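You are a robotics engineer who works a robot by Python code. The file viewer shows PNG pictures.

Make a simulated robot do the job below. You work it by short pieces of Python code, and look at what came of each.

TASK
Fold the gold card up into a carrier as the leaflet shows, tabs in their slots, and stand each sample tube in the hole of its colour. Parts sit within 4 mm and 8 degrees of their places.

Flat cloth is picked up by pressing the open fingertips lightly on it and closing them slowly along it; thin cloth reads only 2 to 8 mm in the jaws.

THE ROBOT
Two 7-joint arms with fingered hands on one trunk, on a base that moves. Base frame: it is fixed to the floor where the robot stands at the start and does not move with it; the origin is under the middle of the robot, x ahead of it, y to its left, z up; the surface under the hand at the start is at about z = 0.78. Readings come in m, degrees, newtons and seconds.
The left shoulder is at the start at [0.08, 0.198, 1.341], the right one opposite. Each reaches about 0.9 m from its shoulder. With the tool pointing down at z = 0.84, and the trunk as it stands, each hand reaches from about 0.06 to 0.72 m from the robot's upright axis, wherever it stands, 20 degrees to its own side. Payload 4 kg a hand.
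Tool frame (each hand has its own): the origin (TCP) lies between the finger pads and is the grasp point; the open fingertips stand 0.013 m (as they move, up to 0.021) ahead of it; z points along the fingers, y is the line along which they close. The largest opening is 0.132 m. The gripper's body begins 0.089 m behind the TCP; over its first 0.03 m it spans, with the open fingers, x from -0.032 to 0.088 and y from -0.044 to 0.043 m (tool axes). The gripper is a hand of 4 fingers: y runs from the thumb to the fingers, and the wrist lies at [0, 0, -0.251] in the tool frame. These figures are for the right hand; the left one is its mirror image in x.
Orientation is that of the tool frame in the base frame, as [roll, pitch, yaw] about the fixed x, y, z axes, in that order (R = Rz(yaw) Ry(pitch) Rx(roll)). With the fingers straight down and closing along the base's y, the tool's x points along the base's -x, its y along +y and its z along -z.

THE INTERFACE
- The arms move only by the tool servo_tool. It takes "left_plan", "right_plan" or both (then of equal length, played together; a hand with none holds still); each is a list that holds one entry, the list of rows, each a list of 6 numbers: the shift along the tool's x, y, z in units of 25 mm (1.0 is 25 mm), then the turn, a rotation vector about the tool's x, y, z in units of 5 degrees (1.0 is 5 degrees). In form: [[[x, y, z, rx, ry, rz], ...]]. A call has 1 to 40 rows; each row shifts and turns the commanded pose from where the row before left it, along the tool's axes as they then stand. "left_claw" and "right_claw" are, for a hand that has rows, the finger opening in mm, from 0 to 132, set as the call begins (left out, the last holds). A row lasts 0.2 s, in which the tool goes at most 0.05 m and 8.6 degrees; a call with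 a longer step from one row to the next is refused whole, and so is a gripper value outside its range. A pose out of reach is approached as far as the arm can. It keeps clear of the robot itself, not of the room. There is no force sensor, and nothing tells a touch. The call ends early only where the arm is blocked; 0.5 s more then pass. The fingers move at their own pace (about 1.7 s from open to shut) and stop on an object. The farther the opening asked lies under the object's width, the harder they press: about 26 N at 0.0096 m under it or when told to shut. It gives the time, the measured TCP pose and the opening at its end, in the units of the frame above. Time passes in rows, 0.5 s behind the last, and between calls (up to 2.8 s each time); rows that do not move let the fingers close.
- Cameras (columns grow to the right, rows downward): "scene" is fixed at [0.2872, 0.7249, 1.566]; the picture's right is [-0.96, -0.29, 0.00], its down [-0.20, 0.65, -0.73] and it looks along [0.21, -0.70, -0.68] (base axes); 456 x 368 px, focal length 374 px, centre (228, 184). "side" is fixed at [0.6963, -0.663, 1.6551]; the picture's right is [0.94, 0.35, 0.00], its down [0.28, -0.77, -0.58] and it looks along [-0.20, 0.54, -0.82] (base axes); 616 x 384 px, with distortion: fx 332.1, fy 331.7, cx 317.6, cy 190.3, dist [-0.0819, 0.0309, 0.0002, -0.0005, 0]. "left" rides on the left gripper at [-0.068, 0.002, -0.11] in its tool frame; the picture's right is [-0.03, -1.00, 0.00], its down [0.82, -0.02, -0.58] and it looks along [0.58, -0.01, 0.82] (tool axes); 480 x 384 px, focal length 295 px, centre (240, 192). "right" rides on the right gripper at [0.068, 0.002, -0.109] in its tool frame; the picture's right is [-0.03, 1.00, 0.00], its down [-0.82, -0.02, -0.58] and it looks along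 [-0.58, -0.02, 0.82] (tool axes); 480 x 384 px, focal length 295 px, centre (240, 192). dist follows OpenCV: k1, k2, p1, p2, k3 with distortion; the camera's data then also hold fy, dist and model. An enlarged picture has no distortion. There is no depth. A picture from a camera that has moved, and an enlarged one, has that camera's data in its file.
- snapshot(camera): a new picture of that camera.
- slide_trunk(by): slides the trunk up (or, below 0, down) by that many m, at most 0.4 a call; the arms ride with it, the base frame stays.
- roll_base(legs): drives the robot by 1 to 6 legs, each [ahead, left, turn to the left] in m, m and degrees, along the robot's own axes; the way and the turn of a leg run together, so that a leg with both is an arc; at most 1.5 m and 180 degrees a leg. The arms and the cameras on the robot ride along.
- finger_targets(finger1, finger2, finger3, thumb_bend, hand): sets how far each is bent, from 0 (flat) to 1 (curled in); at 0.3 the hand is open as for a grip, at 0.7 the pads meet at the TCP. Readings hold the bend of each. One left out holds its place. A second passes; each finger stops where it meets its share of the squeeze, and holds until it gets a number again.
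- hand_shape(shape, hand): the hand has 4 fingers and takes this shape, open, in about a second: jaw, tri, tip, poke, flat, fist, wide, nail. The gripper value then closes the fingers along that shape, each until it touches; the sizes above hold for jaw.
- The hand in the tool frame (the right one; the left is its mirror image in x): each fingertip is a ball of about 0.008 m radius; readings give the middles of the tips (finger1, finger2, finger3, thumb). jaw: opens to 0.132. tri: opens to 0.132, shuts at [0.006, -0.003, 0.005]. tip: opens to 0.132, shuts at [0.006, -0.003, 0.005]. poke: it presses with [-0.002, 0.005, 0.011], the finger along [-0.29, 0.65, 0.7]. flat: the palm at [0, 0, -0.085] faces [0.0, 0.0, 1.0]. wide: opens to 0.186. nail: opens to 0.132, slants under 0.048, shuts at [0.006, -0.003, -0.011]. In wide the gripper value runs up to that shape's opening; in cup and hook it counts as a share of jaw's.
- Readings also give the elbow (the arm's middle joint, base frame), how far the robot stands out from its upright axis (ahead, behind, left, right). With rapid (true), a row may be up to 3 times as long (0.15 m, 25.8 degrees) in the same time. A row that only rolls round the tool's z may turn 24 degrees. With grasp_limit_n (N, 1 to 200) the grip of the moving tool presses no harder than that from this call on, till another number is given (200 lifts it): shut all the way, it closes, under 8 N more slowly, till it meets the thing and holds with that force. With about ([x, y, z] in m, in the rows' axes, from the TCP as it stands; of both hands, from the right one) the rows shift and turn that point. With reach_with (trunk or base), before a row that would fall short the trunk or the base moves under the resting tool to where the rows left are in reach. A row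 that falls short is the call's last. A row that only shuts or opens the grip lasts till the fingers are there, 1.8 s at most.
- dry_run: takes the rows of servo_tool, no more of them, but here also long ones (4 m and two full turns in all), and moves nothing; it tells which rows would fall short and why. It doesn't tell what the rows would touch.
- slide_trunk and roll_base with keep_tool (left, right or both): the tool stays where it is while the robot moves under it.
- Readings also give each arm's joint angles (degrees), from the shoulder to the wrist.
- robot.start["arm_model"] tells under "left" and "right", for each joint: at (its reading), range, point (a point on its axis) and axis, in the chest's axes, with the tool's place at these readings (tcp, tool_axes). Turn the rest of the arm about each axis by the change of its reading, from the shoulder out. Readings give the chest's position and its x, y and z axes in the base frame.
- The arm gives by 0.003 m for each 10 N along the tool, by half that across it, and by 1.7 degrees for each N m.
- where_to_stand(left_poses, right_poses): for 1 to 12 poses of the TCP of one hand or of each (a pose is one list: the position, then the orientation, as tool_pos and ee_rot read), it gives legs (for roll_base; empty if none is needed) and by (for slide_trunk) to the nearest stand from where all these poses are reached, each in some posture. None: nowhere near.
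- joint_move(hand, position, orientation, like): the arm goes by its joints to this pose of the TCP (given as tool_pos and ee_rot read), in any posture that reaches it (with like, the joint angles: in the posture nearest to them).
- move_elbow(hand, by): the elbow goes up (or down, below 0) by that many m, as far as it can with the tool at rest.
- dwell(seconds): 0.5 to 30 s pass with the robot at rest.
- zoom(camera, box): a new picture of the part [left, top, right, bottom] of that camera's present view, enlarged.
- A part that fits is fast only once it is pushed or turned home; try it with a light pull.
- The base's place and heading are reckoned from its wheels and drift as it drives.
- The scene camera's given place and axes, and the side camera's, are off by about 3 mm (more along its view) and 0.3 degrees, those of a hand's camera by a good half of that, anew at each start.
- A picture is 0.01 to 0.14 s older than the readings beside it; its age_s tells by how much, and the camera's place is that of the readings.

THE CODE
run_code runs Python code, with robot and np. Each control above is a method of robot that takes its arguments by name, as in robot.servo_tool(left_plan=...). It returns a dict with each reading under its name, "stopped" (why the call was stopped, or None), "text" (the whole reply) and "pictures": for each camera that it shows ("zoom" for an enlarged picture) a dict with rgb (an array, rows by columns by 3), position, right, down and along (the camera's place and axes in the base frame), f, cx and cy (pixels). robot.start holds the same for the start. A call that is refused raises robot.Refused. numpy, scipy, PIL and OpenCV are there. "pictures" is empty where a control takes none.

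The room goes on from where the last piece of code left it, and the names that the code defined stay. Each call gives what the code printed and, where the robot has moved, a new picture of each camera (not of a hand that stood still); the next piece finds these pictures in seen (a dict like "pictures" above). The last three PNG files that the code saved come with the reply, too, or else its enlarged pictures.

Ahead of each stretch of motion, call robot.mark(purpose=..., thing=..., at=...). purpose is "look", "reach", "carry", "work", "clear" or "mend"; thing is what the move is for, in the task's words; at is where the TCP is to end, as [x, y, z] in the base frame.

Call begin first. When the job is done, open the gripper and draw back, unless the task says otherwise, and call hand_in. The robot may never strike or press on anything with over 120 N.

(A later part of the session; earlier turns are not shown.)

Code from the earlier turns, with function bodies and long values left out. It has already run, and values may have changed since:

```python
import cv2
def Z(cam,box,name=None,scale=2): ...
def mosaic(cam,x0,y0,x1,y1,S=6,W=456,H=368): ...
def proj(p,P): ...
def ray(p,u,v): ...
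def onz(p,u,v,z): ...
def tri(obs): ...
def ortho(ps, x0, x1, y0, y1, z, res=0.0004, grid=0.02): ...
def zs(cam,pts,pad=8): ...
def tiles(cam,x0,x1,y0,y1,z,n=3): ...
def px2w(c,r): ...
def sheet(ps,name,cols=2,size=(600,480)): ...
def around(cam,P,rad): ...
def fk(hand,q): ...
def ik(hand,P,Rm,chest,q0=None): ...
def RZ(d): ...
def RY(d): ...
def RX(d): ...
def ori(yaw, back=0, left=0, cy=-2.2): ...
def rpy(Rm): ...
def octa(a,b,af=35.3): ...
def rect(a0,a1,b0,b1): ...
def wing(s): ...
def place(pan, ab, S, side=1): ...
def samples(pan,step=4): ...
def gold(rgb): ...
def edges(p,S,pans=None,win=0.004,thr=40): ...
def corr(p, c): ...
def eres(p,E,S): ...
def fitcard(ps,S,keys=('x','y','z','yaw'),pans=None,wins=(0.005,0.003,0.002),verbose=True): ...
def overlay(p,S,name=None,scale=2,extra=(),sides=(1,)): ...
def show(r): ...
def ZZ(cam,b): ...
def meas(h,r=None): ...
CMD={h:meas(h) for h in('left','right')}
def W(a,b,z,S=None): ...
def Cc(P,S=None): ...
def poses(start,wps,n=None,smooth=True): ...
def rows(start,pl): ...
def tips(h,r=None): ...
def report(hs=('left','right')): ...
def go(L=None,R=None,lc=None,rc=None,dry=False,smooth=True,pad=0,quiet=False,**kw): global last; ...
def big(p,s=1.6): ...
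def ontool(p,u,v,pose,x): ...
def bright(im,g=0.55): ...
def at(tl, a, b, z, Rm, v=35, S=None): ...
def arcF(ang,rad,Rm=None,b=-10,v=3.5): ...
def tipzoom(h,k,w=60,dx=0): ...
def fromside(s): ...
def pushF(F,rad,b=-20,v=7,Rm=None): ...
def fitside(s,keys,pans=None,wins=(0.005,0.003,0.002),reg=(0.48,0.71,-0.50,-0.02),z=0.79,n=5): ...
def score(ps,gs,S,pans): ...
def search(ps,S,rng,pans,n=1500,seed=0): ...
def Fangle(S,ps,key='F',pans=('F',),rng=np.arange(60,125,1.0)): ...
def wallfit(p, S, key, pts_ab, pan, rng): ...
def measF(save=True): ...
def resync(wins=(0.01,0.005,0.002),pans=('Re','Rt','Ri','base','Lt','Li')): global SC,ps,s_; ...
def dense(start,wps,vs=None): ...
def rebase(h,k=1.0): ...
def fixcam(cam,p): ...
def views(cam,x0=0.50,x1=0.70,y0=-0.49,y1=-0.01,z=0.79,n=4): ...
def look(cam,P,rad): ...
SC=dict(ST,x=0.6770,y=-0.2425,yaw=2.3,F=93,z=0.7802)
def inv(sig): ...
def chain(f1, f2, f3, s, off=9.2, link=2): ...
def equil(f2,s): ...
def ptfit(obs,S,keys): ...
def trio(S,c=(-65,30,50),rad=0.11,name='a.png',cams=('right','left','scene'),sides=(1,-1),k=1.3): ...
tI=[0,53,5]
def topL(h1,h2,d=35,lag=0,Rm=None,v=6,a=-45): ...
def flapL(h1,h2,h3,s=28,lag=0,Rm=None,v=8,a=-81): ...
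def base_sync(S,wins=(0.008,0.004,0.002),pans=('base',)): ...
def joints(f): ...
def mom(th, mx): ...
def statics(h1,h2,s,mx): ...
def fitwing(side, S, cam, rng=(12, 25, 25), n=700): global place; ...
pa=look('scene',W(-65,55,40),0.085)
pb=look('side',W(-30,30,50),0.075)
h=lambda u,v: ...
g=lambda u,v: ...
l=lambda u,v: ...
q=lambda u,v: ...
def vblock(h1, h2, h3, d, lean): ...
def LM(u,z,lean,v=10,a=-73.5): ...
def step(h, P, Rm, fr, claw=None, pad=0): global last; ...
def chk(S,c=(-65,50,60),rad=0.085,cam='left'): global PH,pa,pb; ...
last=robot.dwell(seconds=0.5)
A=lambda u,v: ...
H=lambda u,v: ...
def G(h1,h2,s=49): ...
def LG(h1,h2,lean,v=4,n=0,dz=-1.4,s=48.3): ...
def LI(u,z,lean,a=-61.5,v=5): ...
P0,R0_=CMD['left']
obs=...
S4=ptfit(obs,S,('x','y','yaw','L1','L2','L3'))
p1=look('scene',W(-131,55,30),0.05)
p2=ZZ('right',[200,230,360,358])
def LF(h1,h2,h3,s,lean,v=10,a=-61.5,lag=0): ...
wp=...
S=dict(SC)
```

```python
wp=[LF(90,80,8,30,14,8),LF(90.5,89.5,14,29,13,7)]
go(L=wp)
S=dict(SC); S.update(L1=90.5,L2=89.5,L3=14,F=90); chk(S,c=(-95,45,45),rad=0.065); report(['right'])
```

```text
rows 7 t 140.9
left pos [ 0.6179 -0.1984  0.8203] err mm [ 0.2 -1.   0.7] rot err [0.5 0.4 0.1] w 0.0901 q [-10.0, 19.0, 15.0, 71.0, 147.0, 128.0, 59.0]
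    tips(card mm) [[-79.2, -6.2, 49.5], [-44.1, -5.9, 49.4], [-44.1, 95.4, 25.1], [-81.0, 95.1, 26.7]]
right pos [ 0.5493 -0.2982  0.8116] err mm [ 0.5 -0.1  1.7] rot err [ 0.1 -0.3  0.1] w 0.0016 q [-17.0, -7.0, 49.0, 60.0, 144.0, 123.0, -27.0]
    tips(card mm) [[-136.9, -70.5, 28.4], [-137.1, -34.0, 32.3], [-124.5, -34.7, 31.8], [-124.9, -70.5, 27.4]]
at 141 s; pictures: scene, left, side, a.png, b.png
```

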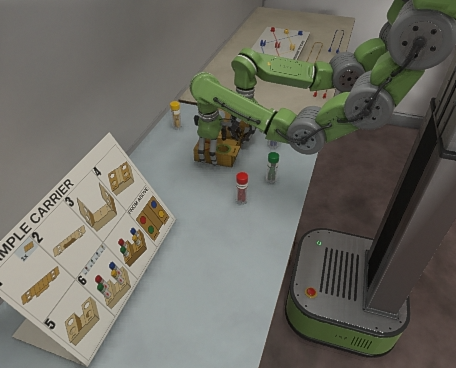

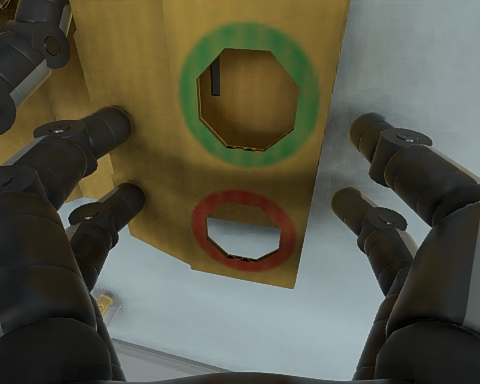

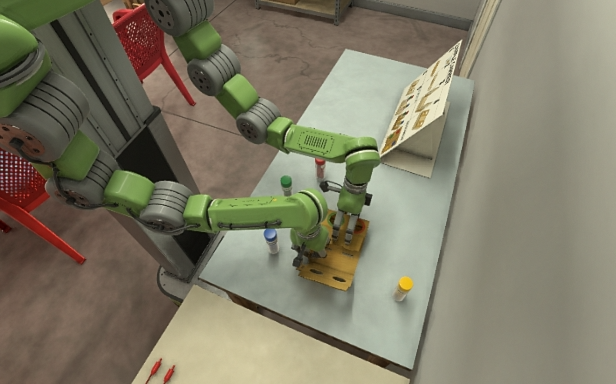

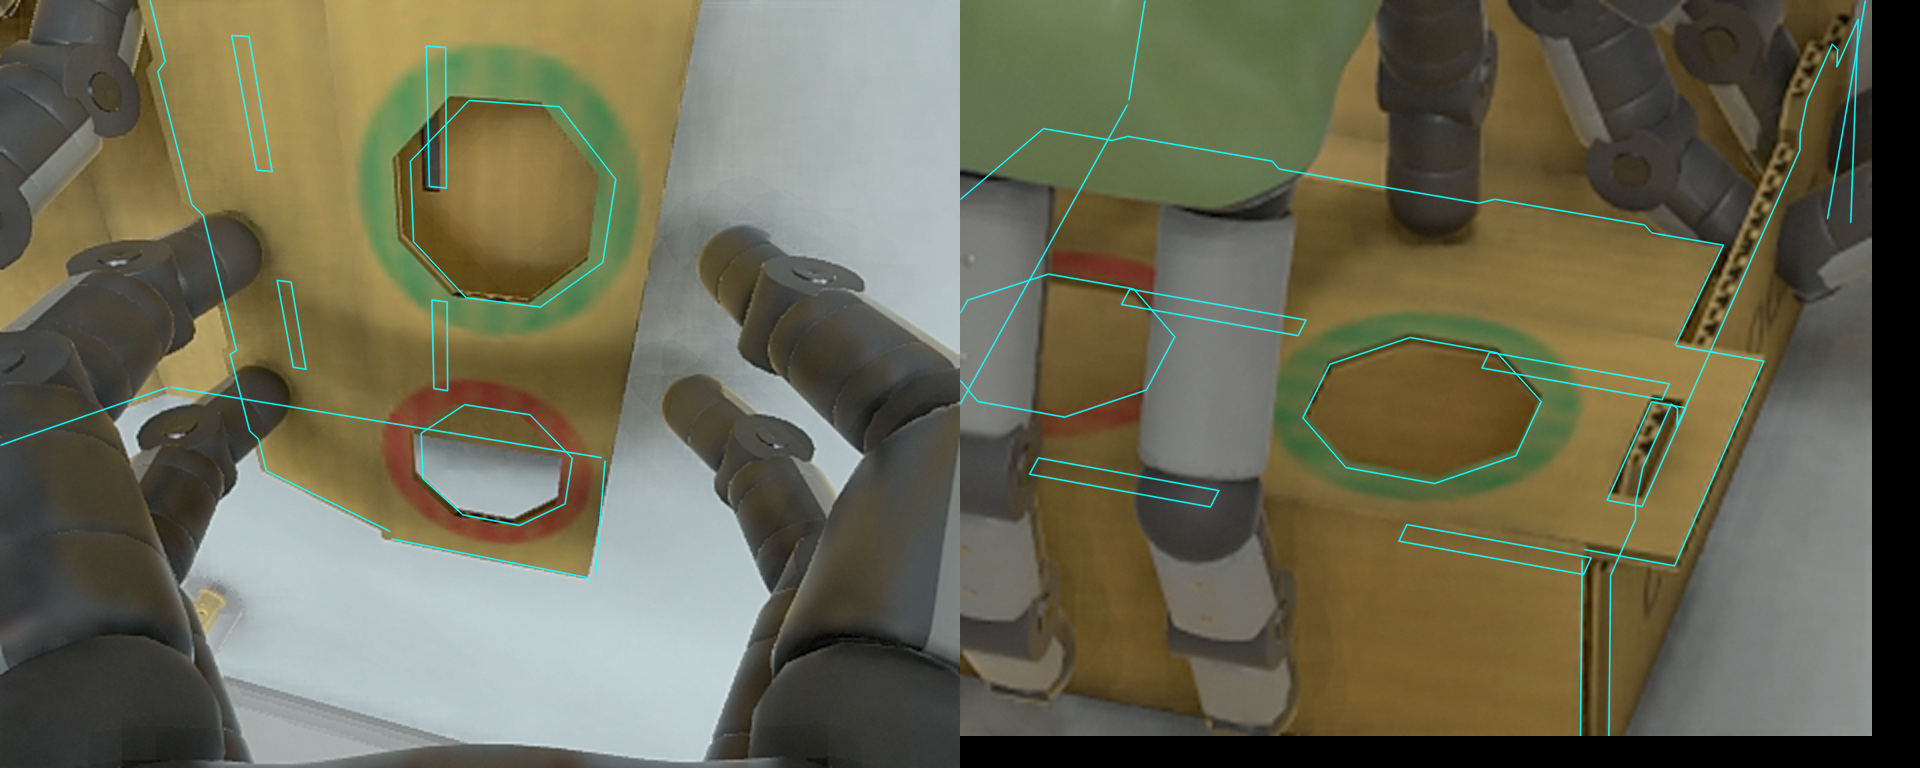

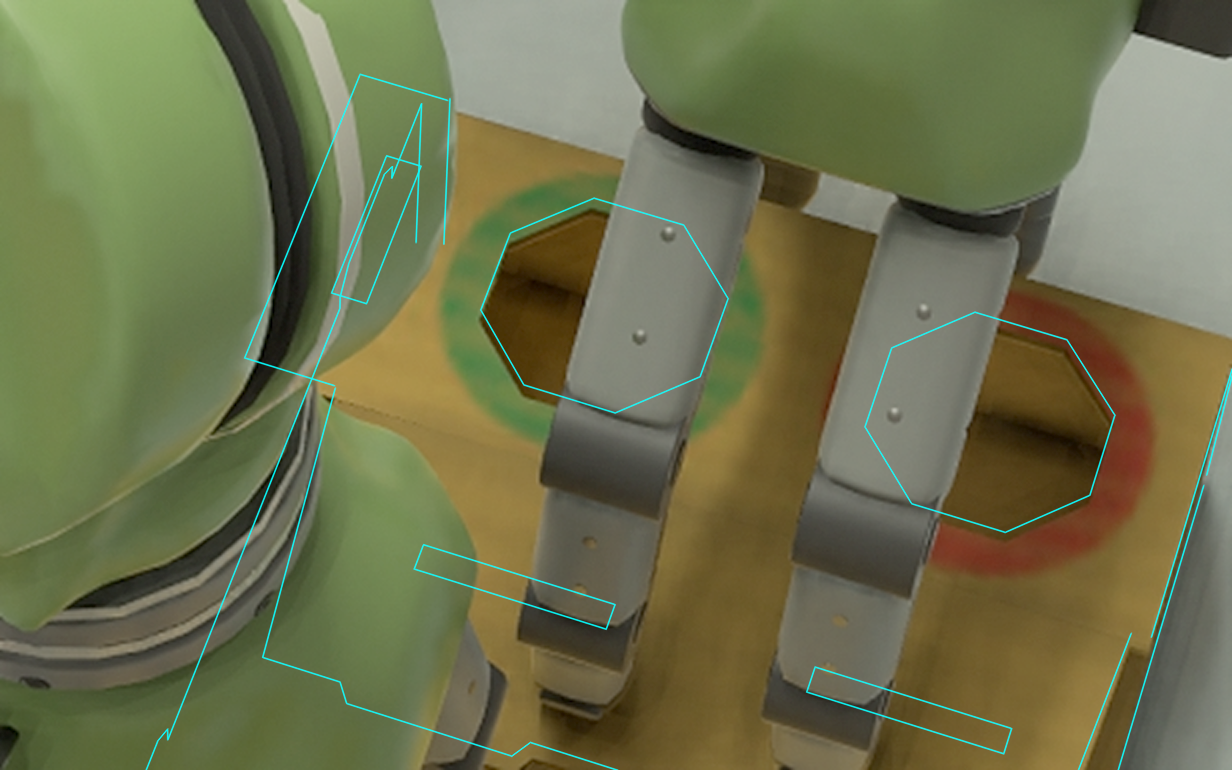

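```python
p1=look('scene',W(-131,52,45),0.045); p2=ZZ('right',[200,256,360,384])
sheet([bright(cv2.resize(p['rgb'],None,fx=2,fy=2,interpolation=cv2.INTER_CUBIC),0.6) for p in (p1,p2)],'a.png',2)
sheet([bright(overlay(p,S,None,2,sides=(1,-1)),0.6) for p in (p1,p2)],'b.png',2)
```

```text
at 141 s; pictures: a.png, b.png
```

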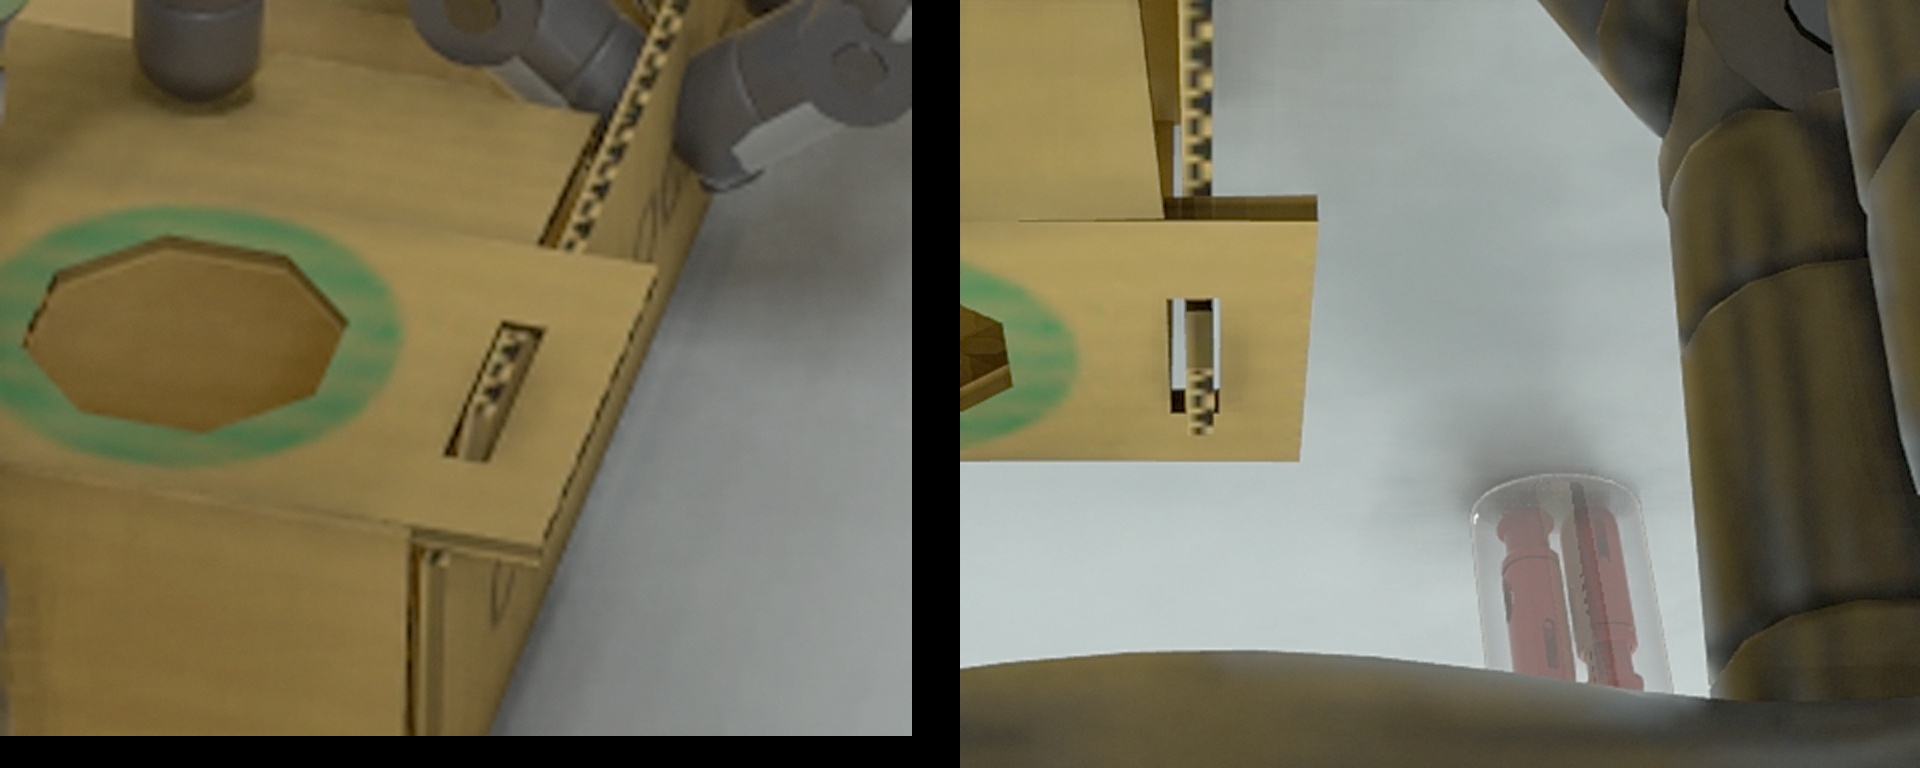

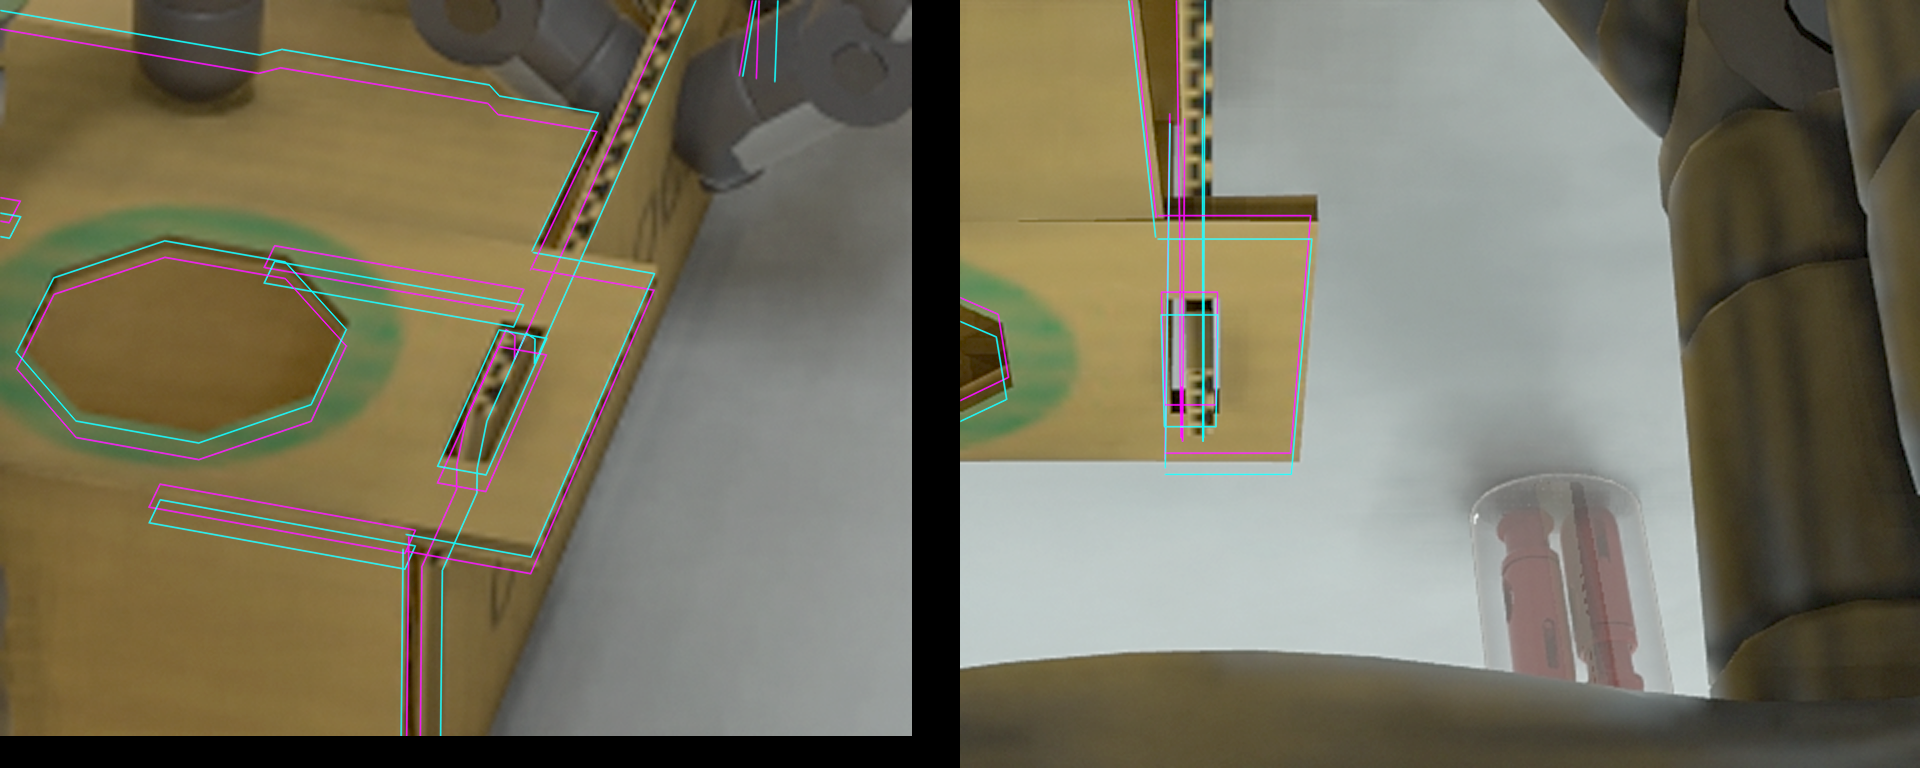

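```python
p1=ZZ('scene',[70,140,165,225]); p2=ZZ('scene',[45,270,125,350])
sheet([cv2.resize(p['rgb'],None,fx=2,fy=2,interpolation=cv2.INTER_CUBIC) for p in (p1,p2)],'a.png',2)
```

```text
at 141 s; pictures: a.png
```

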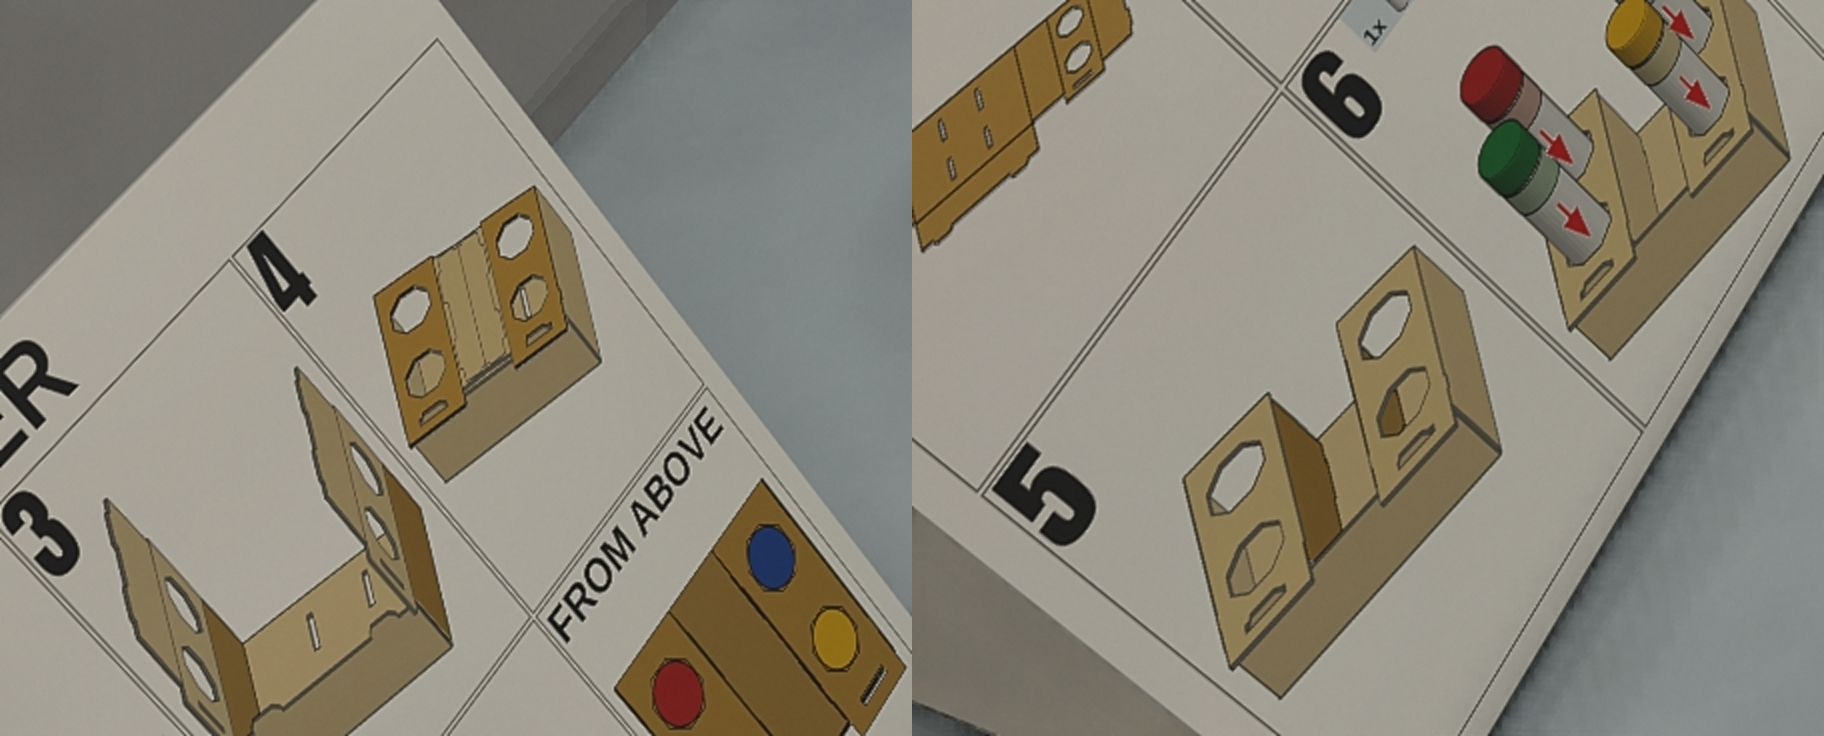

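```python
def FL(phi,s,lean,v=8,rb=22.5,rz=47.5,a=-61.5):
    p=np.radians(phi); u=rb-s*np.cos(p)-9.3*np.sin(p); z=rz-s*np.sin(p)+9.3*np.cos(p); return LI(u+1,z-1,lean,a,v)
wp=[FL(32,28,11),FL(50,27,8),FL(65,26,6),FL(79,26,4,6)]
robot.mark(purpose='work',thing='left inner wall of the gold card',at=wp[-1][0].tolist())
go(L=wp)
S=dict(SC); S.update(L1=92,L2=88.5,L3=79,F=90); chk(S,c=(-60,25,25),rad=0.075); report(['right'])
```

```text
rows 6 t 142.7
left pos [ 0.6188 -0.1836  0.8047] err mm [ 1.4 -1.7  3.2] rot err [ 0.4 -0.2 -0.1] w 0.0909 q [-13.0, 20.0, 14.0, 68.0, 139.0, 126.0, 60.0]
    tips(card mm) [[-77.6, 5.4, 25.5], [-42.6, 5.4, 25.5], [-42.7, 112.2, 17.5], [-79.6, 111.9, 18.7]]
right pos [ 0.5492 -0.2981  0.8116] err mm [ 0.4 -0.   1.7] rot err [ 0.2 -0.3  0.2] w 0.0012 q [-17.0, -7.0, 49.0, 60.0, 144.0, 123.0, -27.0]
    tips(card mm) [[-137.0, -70.4, 28.4], [-137.2, -33.9, 32.3], [-124.6, -34.6, 31.8], [-123.4, -70.7, 28.0]]
at 143 s; pictures: scene, left, side, a.png, b.png
```

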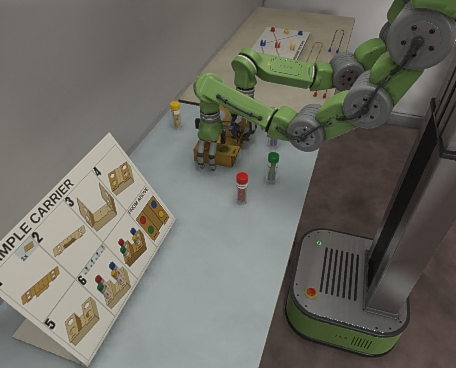

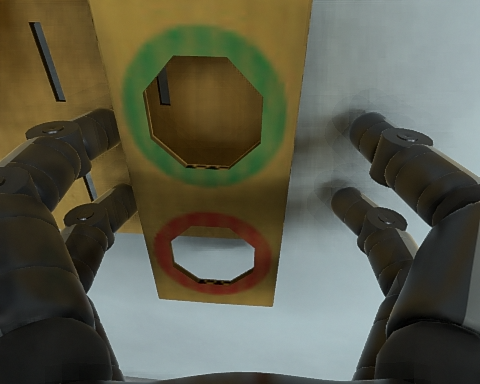

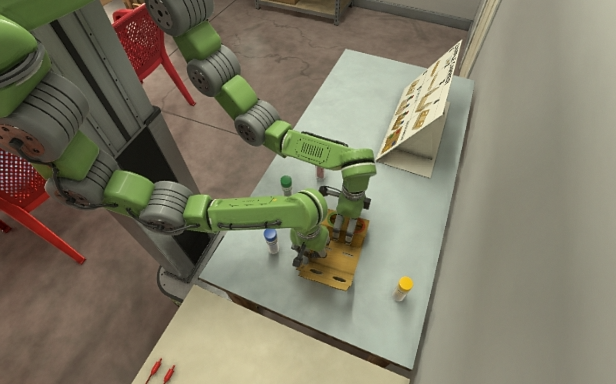

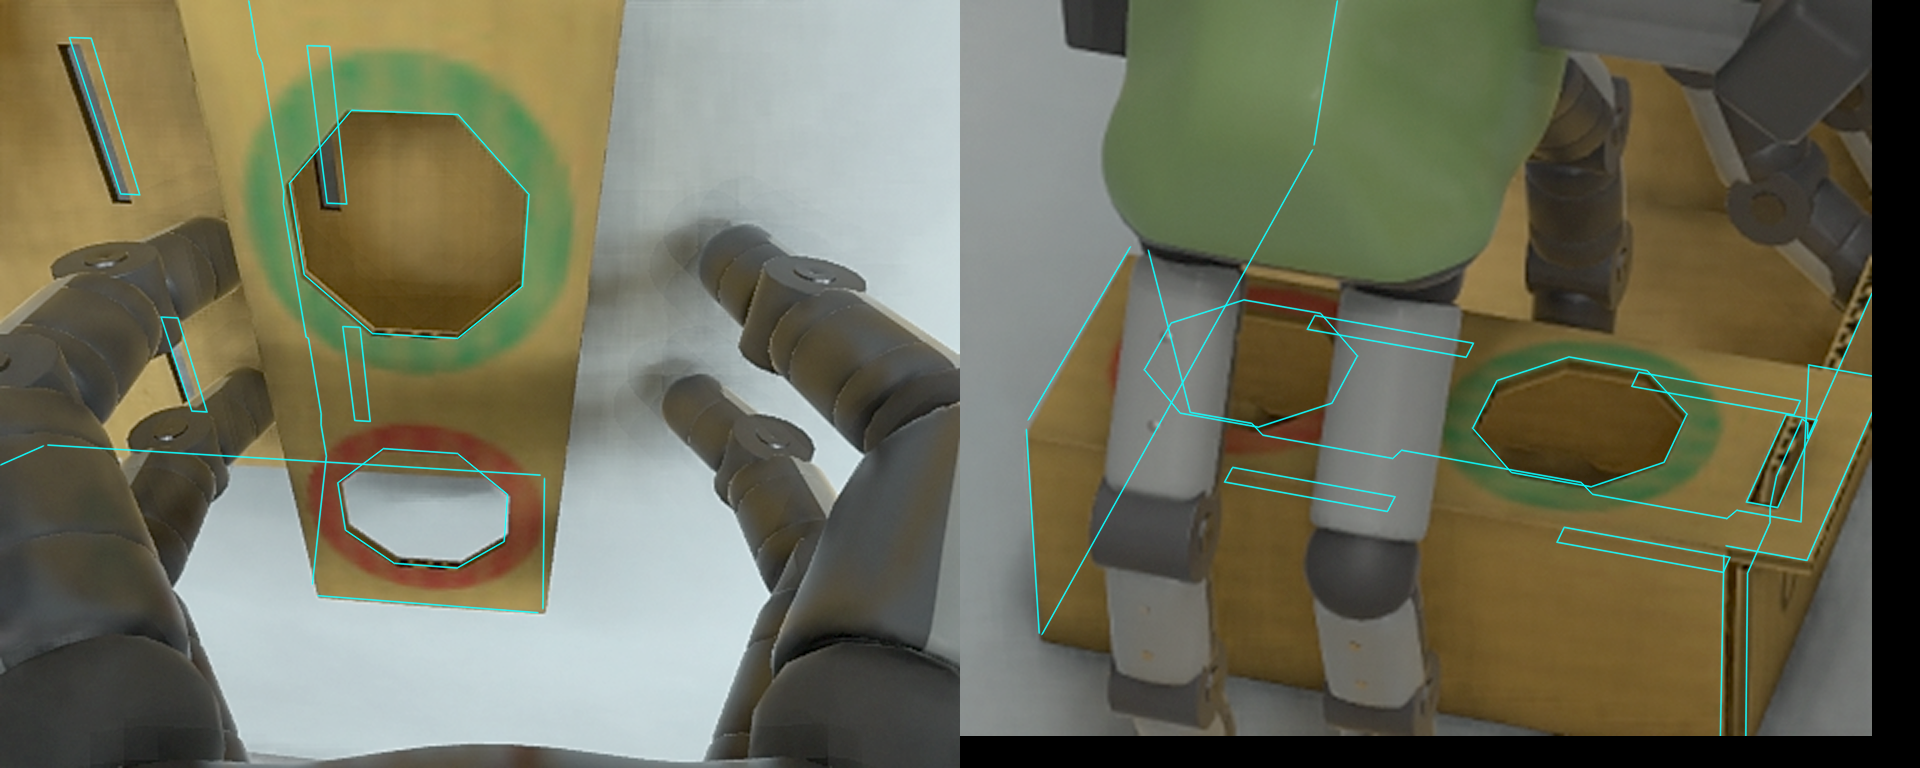

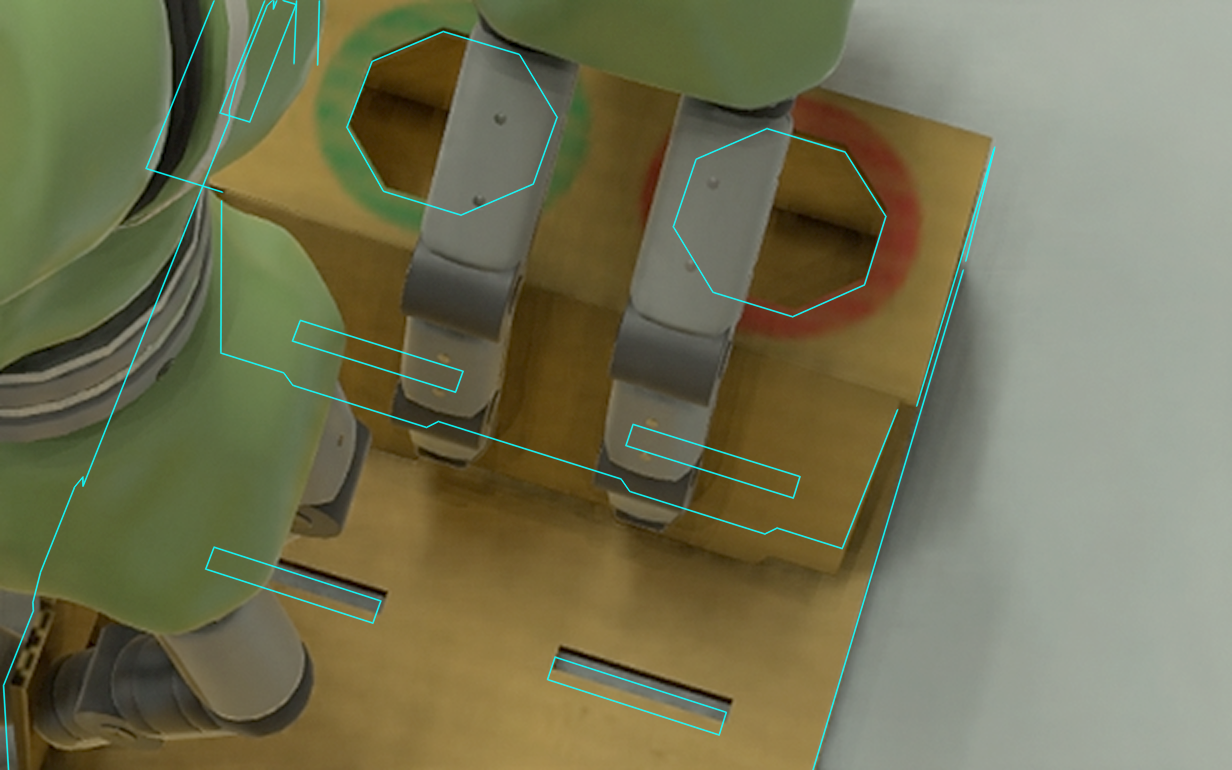

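```python
wp=[LI(10.5,26,4,v=2)]
go(L=wp)
S=dict(SC); S.update(L1=92,L2=86,L3=81,F=90); chk(S,c=(-60,25,25),rad=0.075); report(['right'])
```

```text
rows 2 t 143.5
left pos [ 0.6173 -0.1839  0.8056] err mm [-0.1 -3.1  0.8] rot err [ 0.6  0.1 -0.1] w 0.0915 q [-13.0, 20.0, 14.0, 68.0, 138.0, 127.0, 60.0]
    tips(card mm) [[-81.3, 6.8, 26.6], [-43.8, 8.1, 24.9], [-44.2, 112.0, 18.5], [-80.7, 112.7, 18.8]]
right pos [ 0.5494 -0.2978  0.8116] err mm [0.6 0.3 1.7] rot err [ 0.2 -0.5  0.4] w 0.0011 q [-17.0, -7.0, 49.0, 60.0, 144.0, 123.0, -27.0]
    tips(card mm) [[-136.7, -70.2, 28.4], [-137.1, -33.7, 32.3], [-124.4, -34.3, 31.9], [-123.2, -70.4, 28.0]]
at 144 s; pictures: scene, side, a.png, b.png
```

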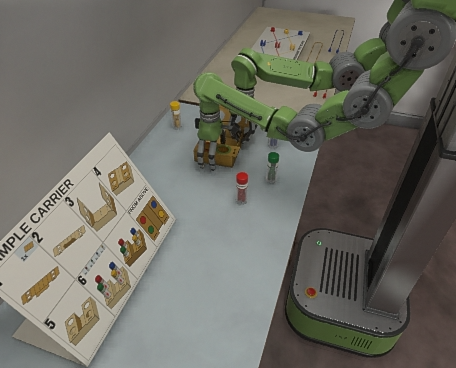

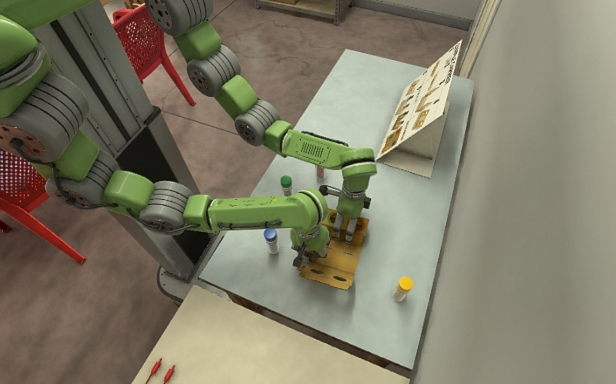

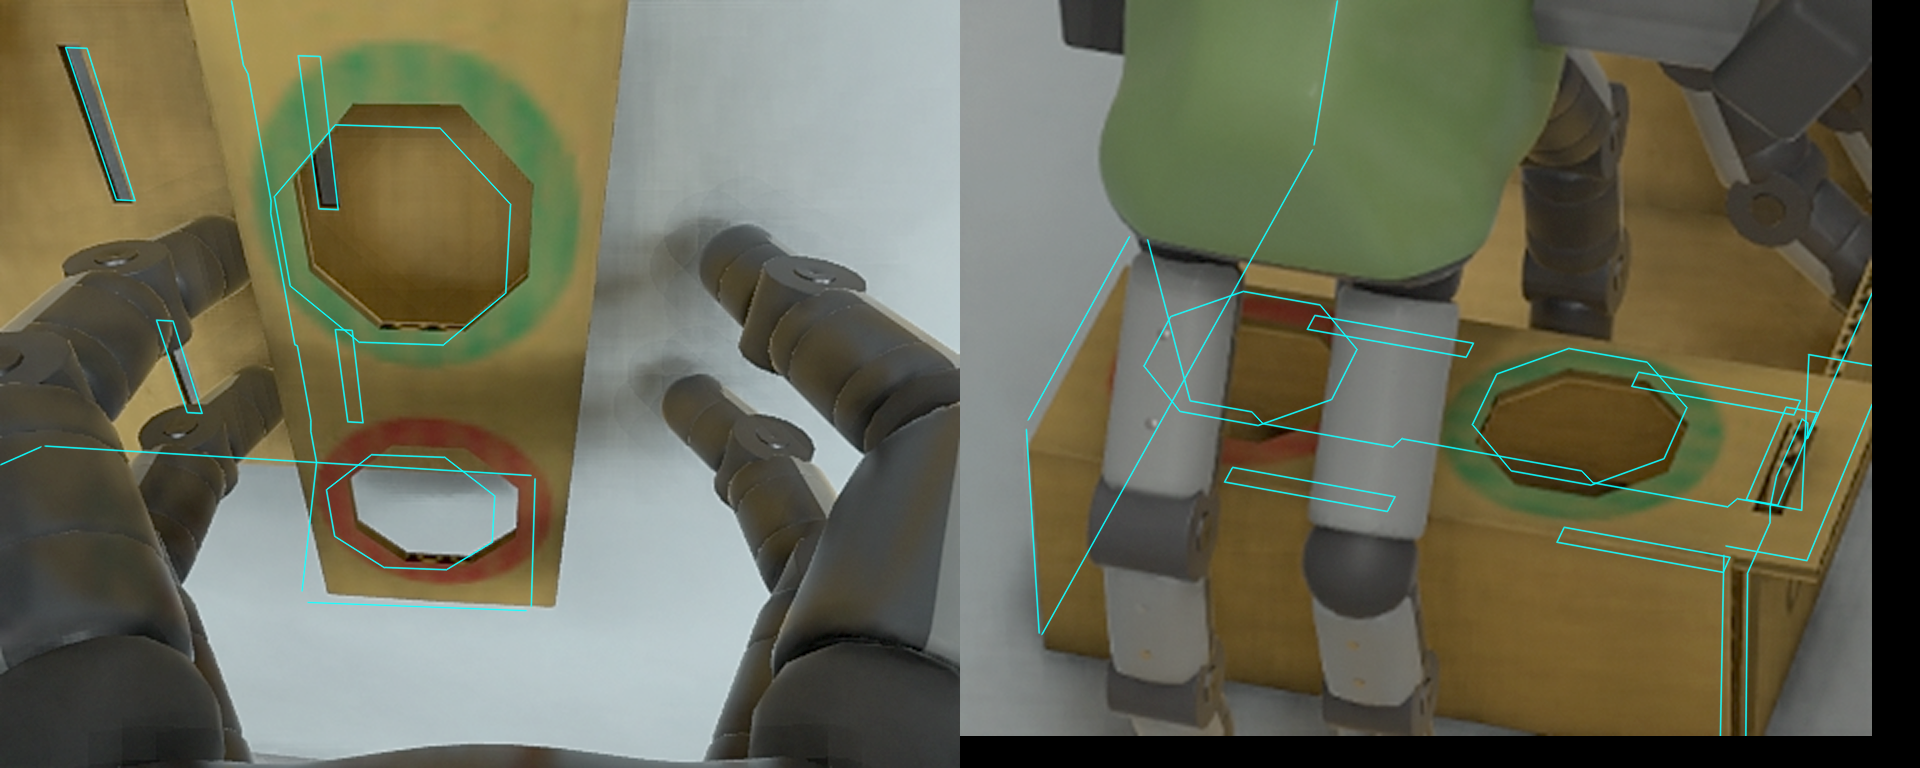

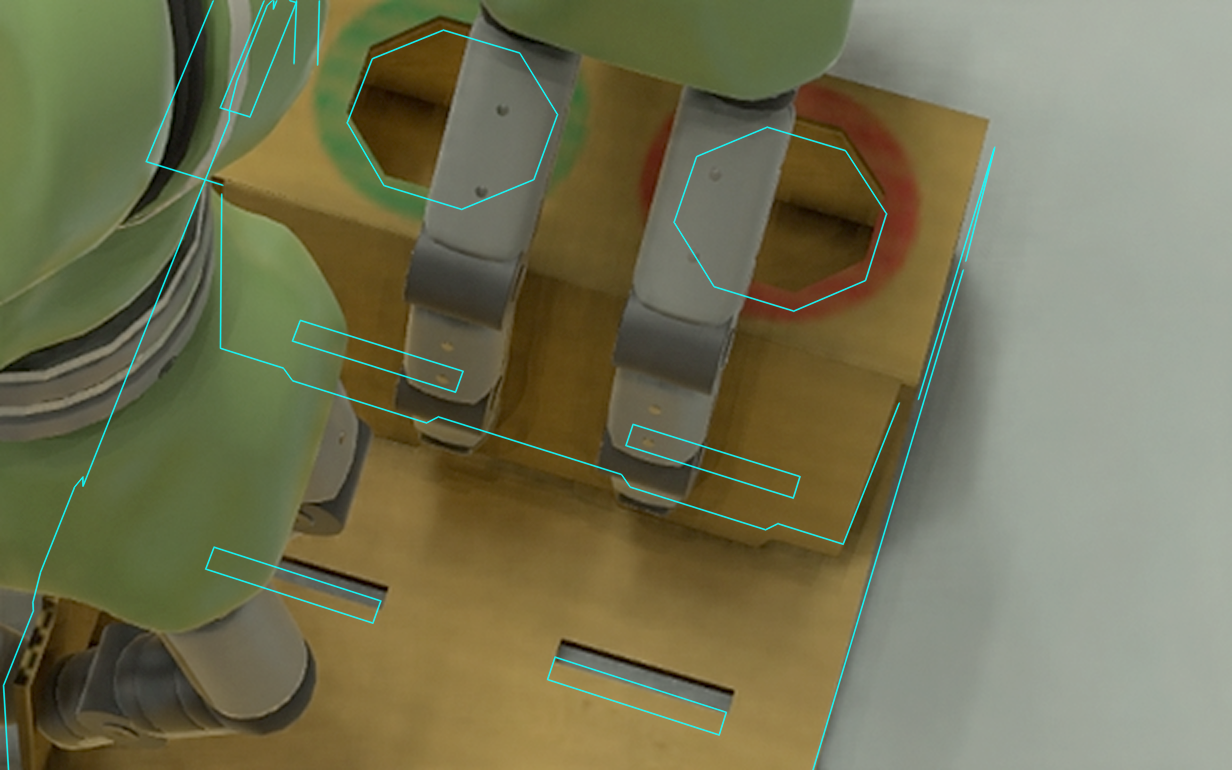

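```python
obs=[(pa,'Le',(0,78.6),-1,*A(1043,648)),(pa,'Lt',(0,178.6),-1,*A(1128,268)),(pa,'Lt',(-143.1,124.1),-1,*A(1817,568)),
(PH,'Lt',(0,178.6),-1,*H(328,593)),(PH,'Lt',(0,124.1),-1,*H(555,606)),(PH,'Lt',(-111.6,158.5),-1,*H(353,103)),(PH,'Lt',(-111.6,143.9),-1,*H(461,104)),(PH,'base',(-82.3,-22.3),1,*H(131,203)),(PH,'base',(-114.2,-26.9),1,*H(57,44)),(PH,'base',(-82.3,26.9),1,*H(339,210)),
(pb,'Li',(-6.3,221.7),-1,*H(839,552)),(pb,'Li',(-3,178.6),-1,*H(899,384)),(pb,'Lt',(0,178.6),-1,*H(915,381)),(pb,'Lt',(0,124.1),-1,*H(989,119)),(pb,'base',(-17.5,-22.3),1,*H(735,690)),(pb,'base',(-49.4,-22.3),1,*H(561,639)),(pb,'base',(-82.3,-22.3),1,*H(389,587)),(pb,'Li',(-20.4,224.5),-1,*H(762,546))]
S.update(L1=89,L2=91,L3=74)
S4=ptfit(obs,S,('x','y','yaw','L1','L2','L3'))
print(Cc(tips('left'),S4)); print(joints((S4['L1'],S4['L2'])))
p1=look('side',W(-15,18,15),0.035); p2=look('scene',W(-131,52,45),0.045)
sheet([bright(cv2.resize(p1['rgb'],None,fx=1.6,fy=1.6,interpolation=cv2.INTER_CUBIC),0.6),bright(cv2.resize(p2['rgb'],None,fx=1.7,fy=1.7,interpolation=cv2.INTER_CUBIC),0.6)],'a.png',2)
sheet([bright(overlay(p1,S4,None,1.6,sides=(-1,)),0.6),bright(overlay(p2,S4,None,1.7,sides=(-1,)),0.6)],'b.png',2)
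```

```text
{'x': 0.6793, 'y': -0.24, 'yaw': 2.5185, 'L1': 89.374, 'L2': 91.671, 'L3': 67.847} res [ 0.7 -0.  -0.2 -0.1  0.5  0.1  0.9 -0.5 -1.3 -0.1  0.2  0.9 -0.4  1.
  0.9  0.3  0.7  1.3  0.2 -0.5 -0.6  0.2 -0.  -0.5  0.4 -0.4 -0.4  0.2
 -0.5  0.4 -0.2  0.4 -0.9  0.5 -0.9 -0.6]
[[-80.6   5.5  26.6]
 [-43.    5.8  24.9]
 [-40.6 109.7  18.5]
 [-77.1 111.4  18.8]]
[array([78.6,  2.6]), array([79.0971304 , 48.09728411]), array([24.60619525, 47.10330888])]
at 144 s; pictures: a.png, b.png
```

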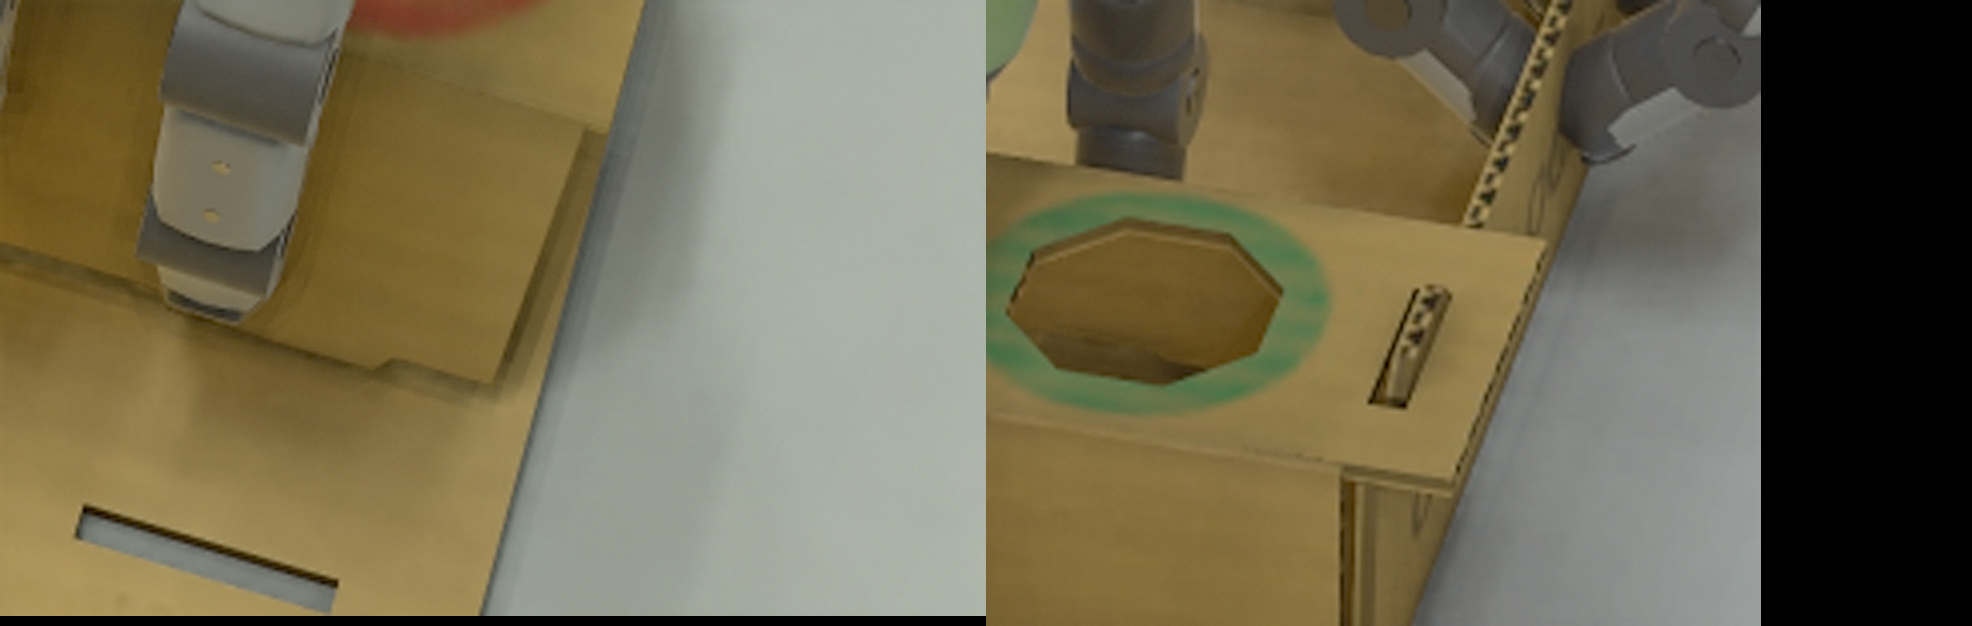

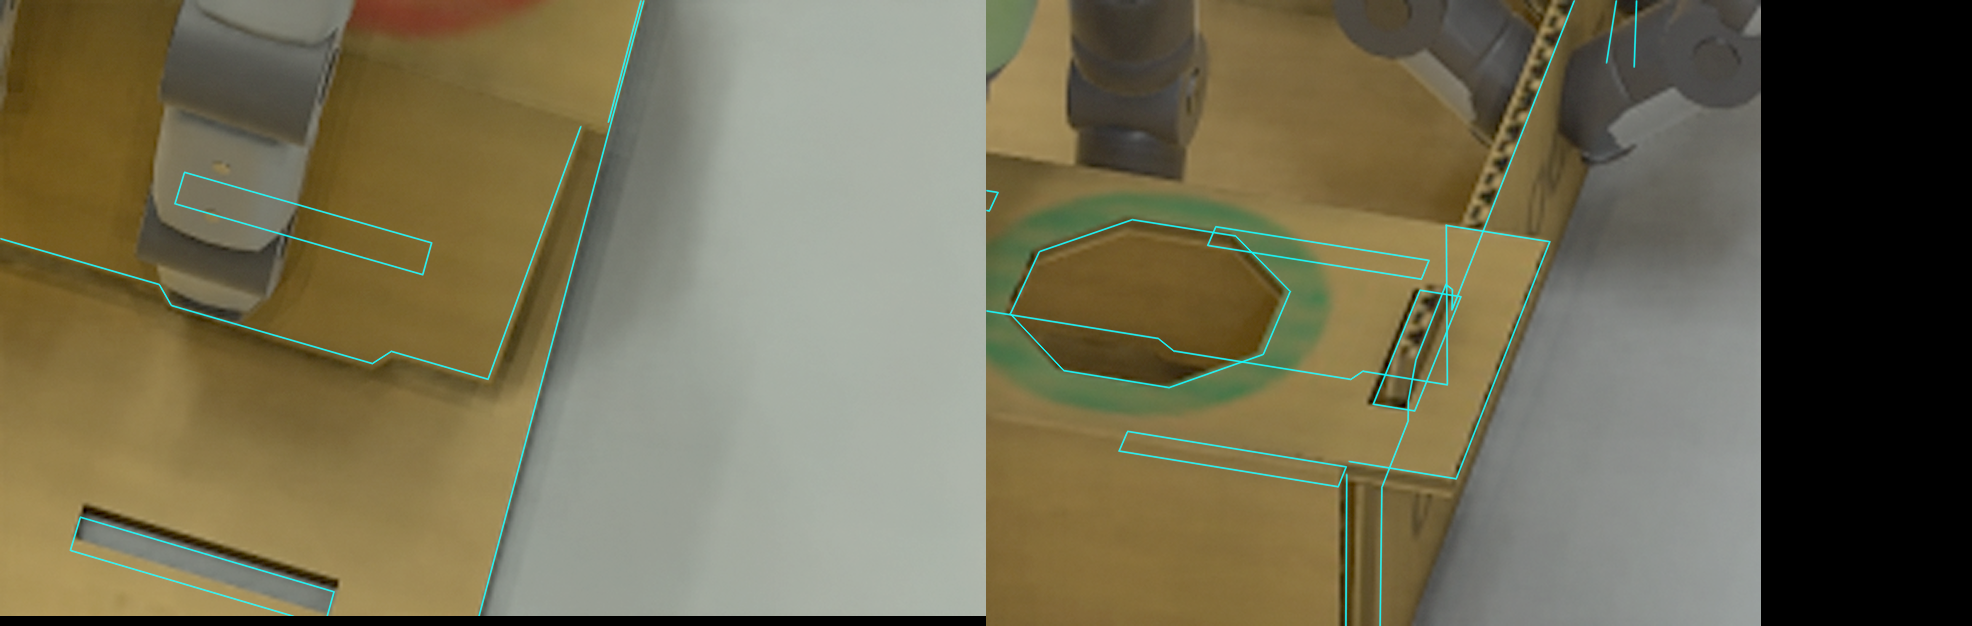

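```python
print(last['left_bend'],last['left_fingertips'])
SC.update(x=S4['x'],y=S4['y'],yaw=S4['yaw'])
last=robot.finger_targets(hand='left',finger1=0.452,finger2=0.452,finger3=0.572,thumb_bend=0.572)
print(last['time_s'],last['left_bend'],last['left_fingertips']); report()
S=dict(SC); S.update(L1=90,L2=89,L3=79,F=90); chk(S,c=(-60,25,25),rad=0.075)
```

```text
[0.42, 0.43, 0.43, 0.43] [[-0.0195, 0.0537, 0.0047], [0.018, 0.0522, 0.0063], [0.0173, -0.0519, 0.0065], [-0.0192, -0.0525, 0.0062]]
144.4 [0.45, 0.46, 0.56, 0.56] [[-0.0174, 0.0489, 0.0053], [0.0176, 0.0472, 0.0048], [0.0183, -0.0305, 0.0047], [-0.0189, -0.0293, 0.0049]]
left pos [ 0.6173 -0.183   0.8059] err mm [-0.1 -2.2  1.1] rot err [ 0.5  0.2 -0.1] w 0.0641 q [-13.0, 20.0, 14.0, 68.0, 138.0, 127.0, 60.0]
    tips(card mm) [[-78.3, 11.1, 26.2], [-43.3, 11.8, 26.4], [-40.2, 89.3, 21.8], [-77.5, 89.2, 21.8]]
right pos [ 0.5498 -0.2958  0.812 ] err mm [1.  2.3 2.1] rot err [ 0.3 -0.3  0.5] w 0.0011 q [-17.0, -7.0, 49.0, 60.0, 144.0, 123.0, -28.0]
    tips(card mm) [[-136.7, -66.9, 28.2], [-136.8, -31.6, 32.4], [-124.4, -32.4, 32.3], [-124.1, -68.5, 28.3]]
at 145 s; pictures: scene, left, side, a.png, b.png
```

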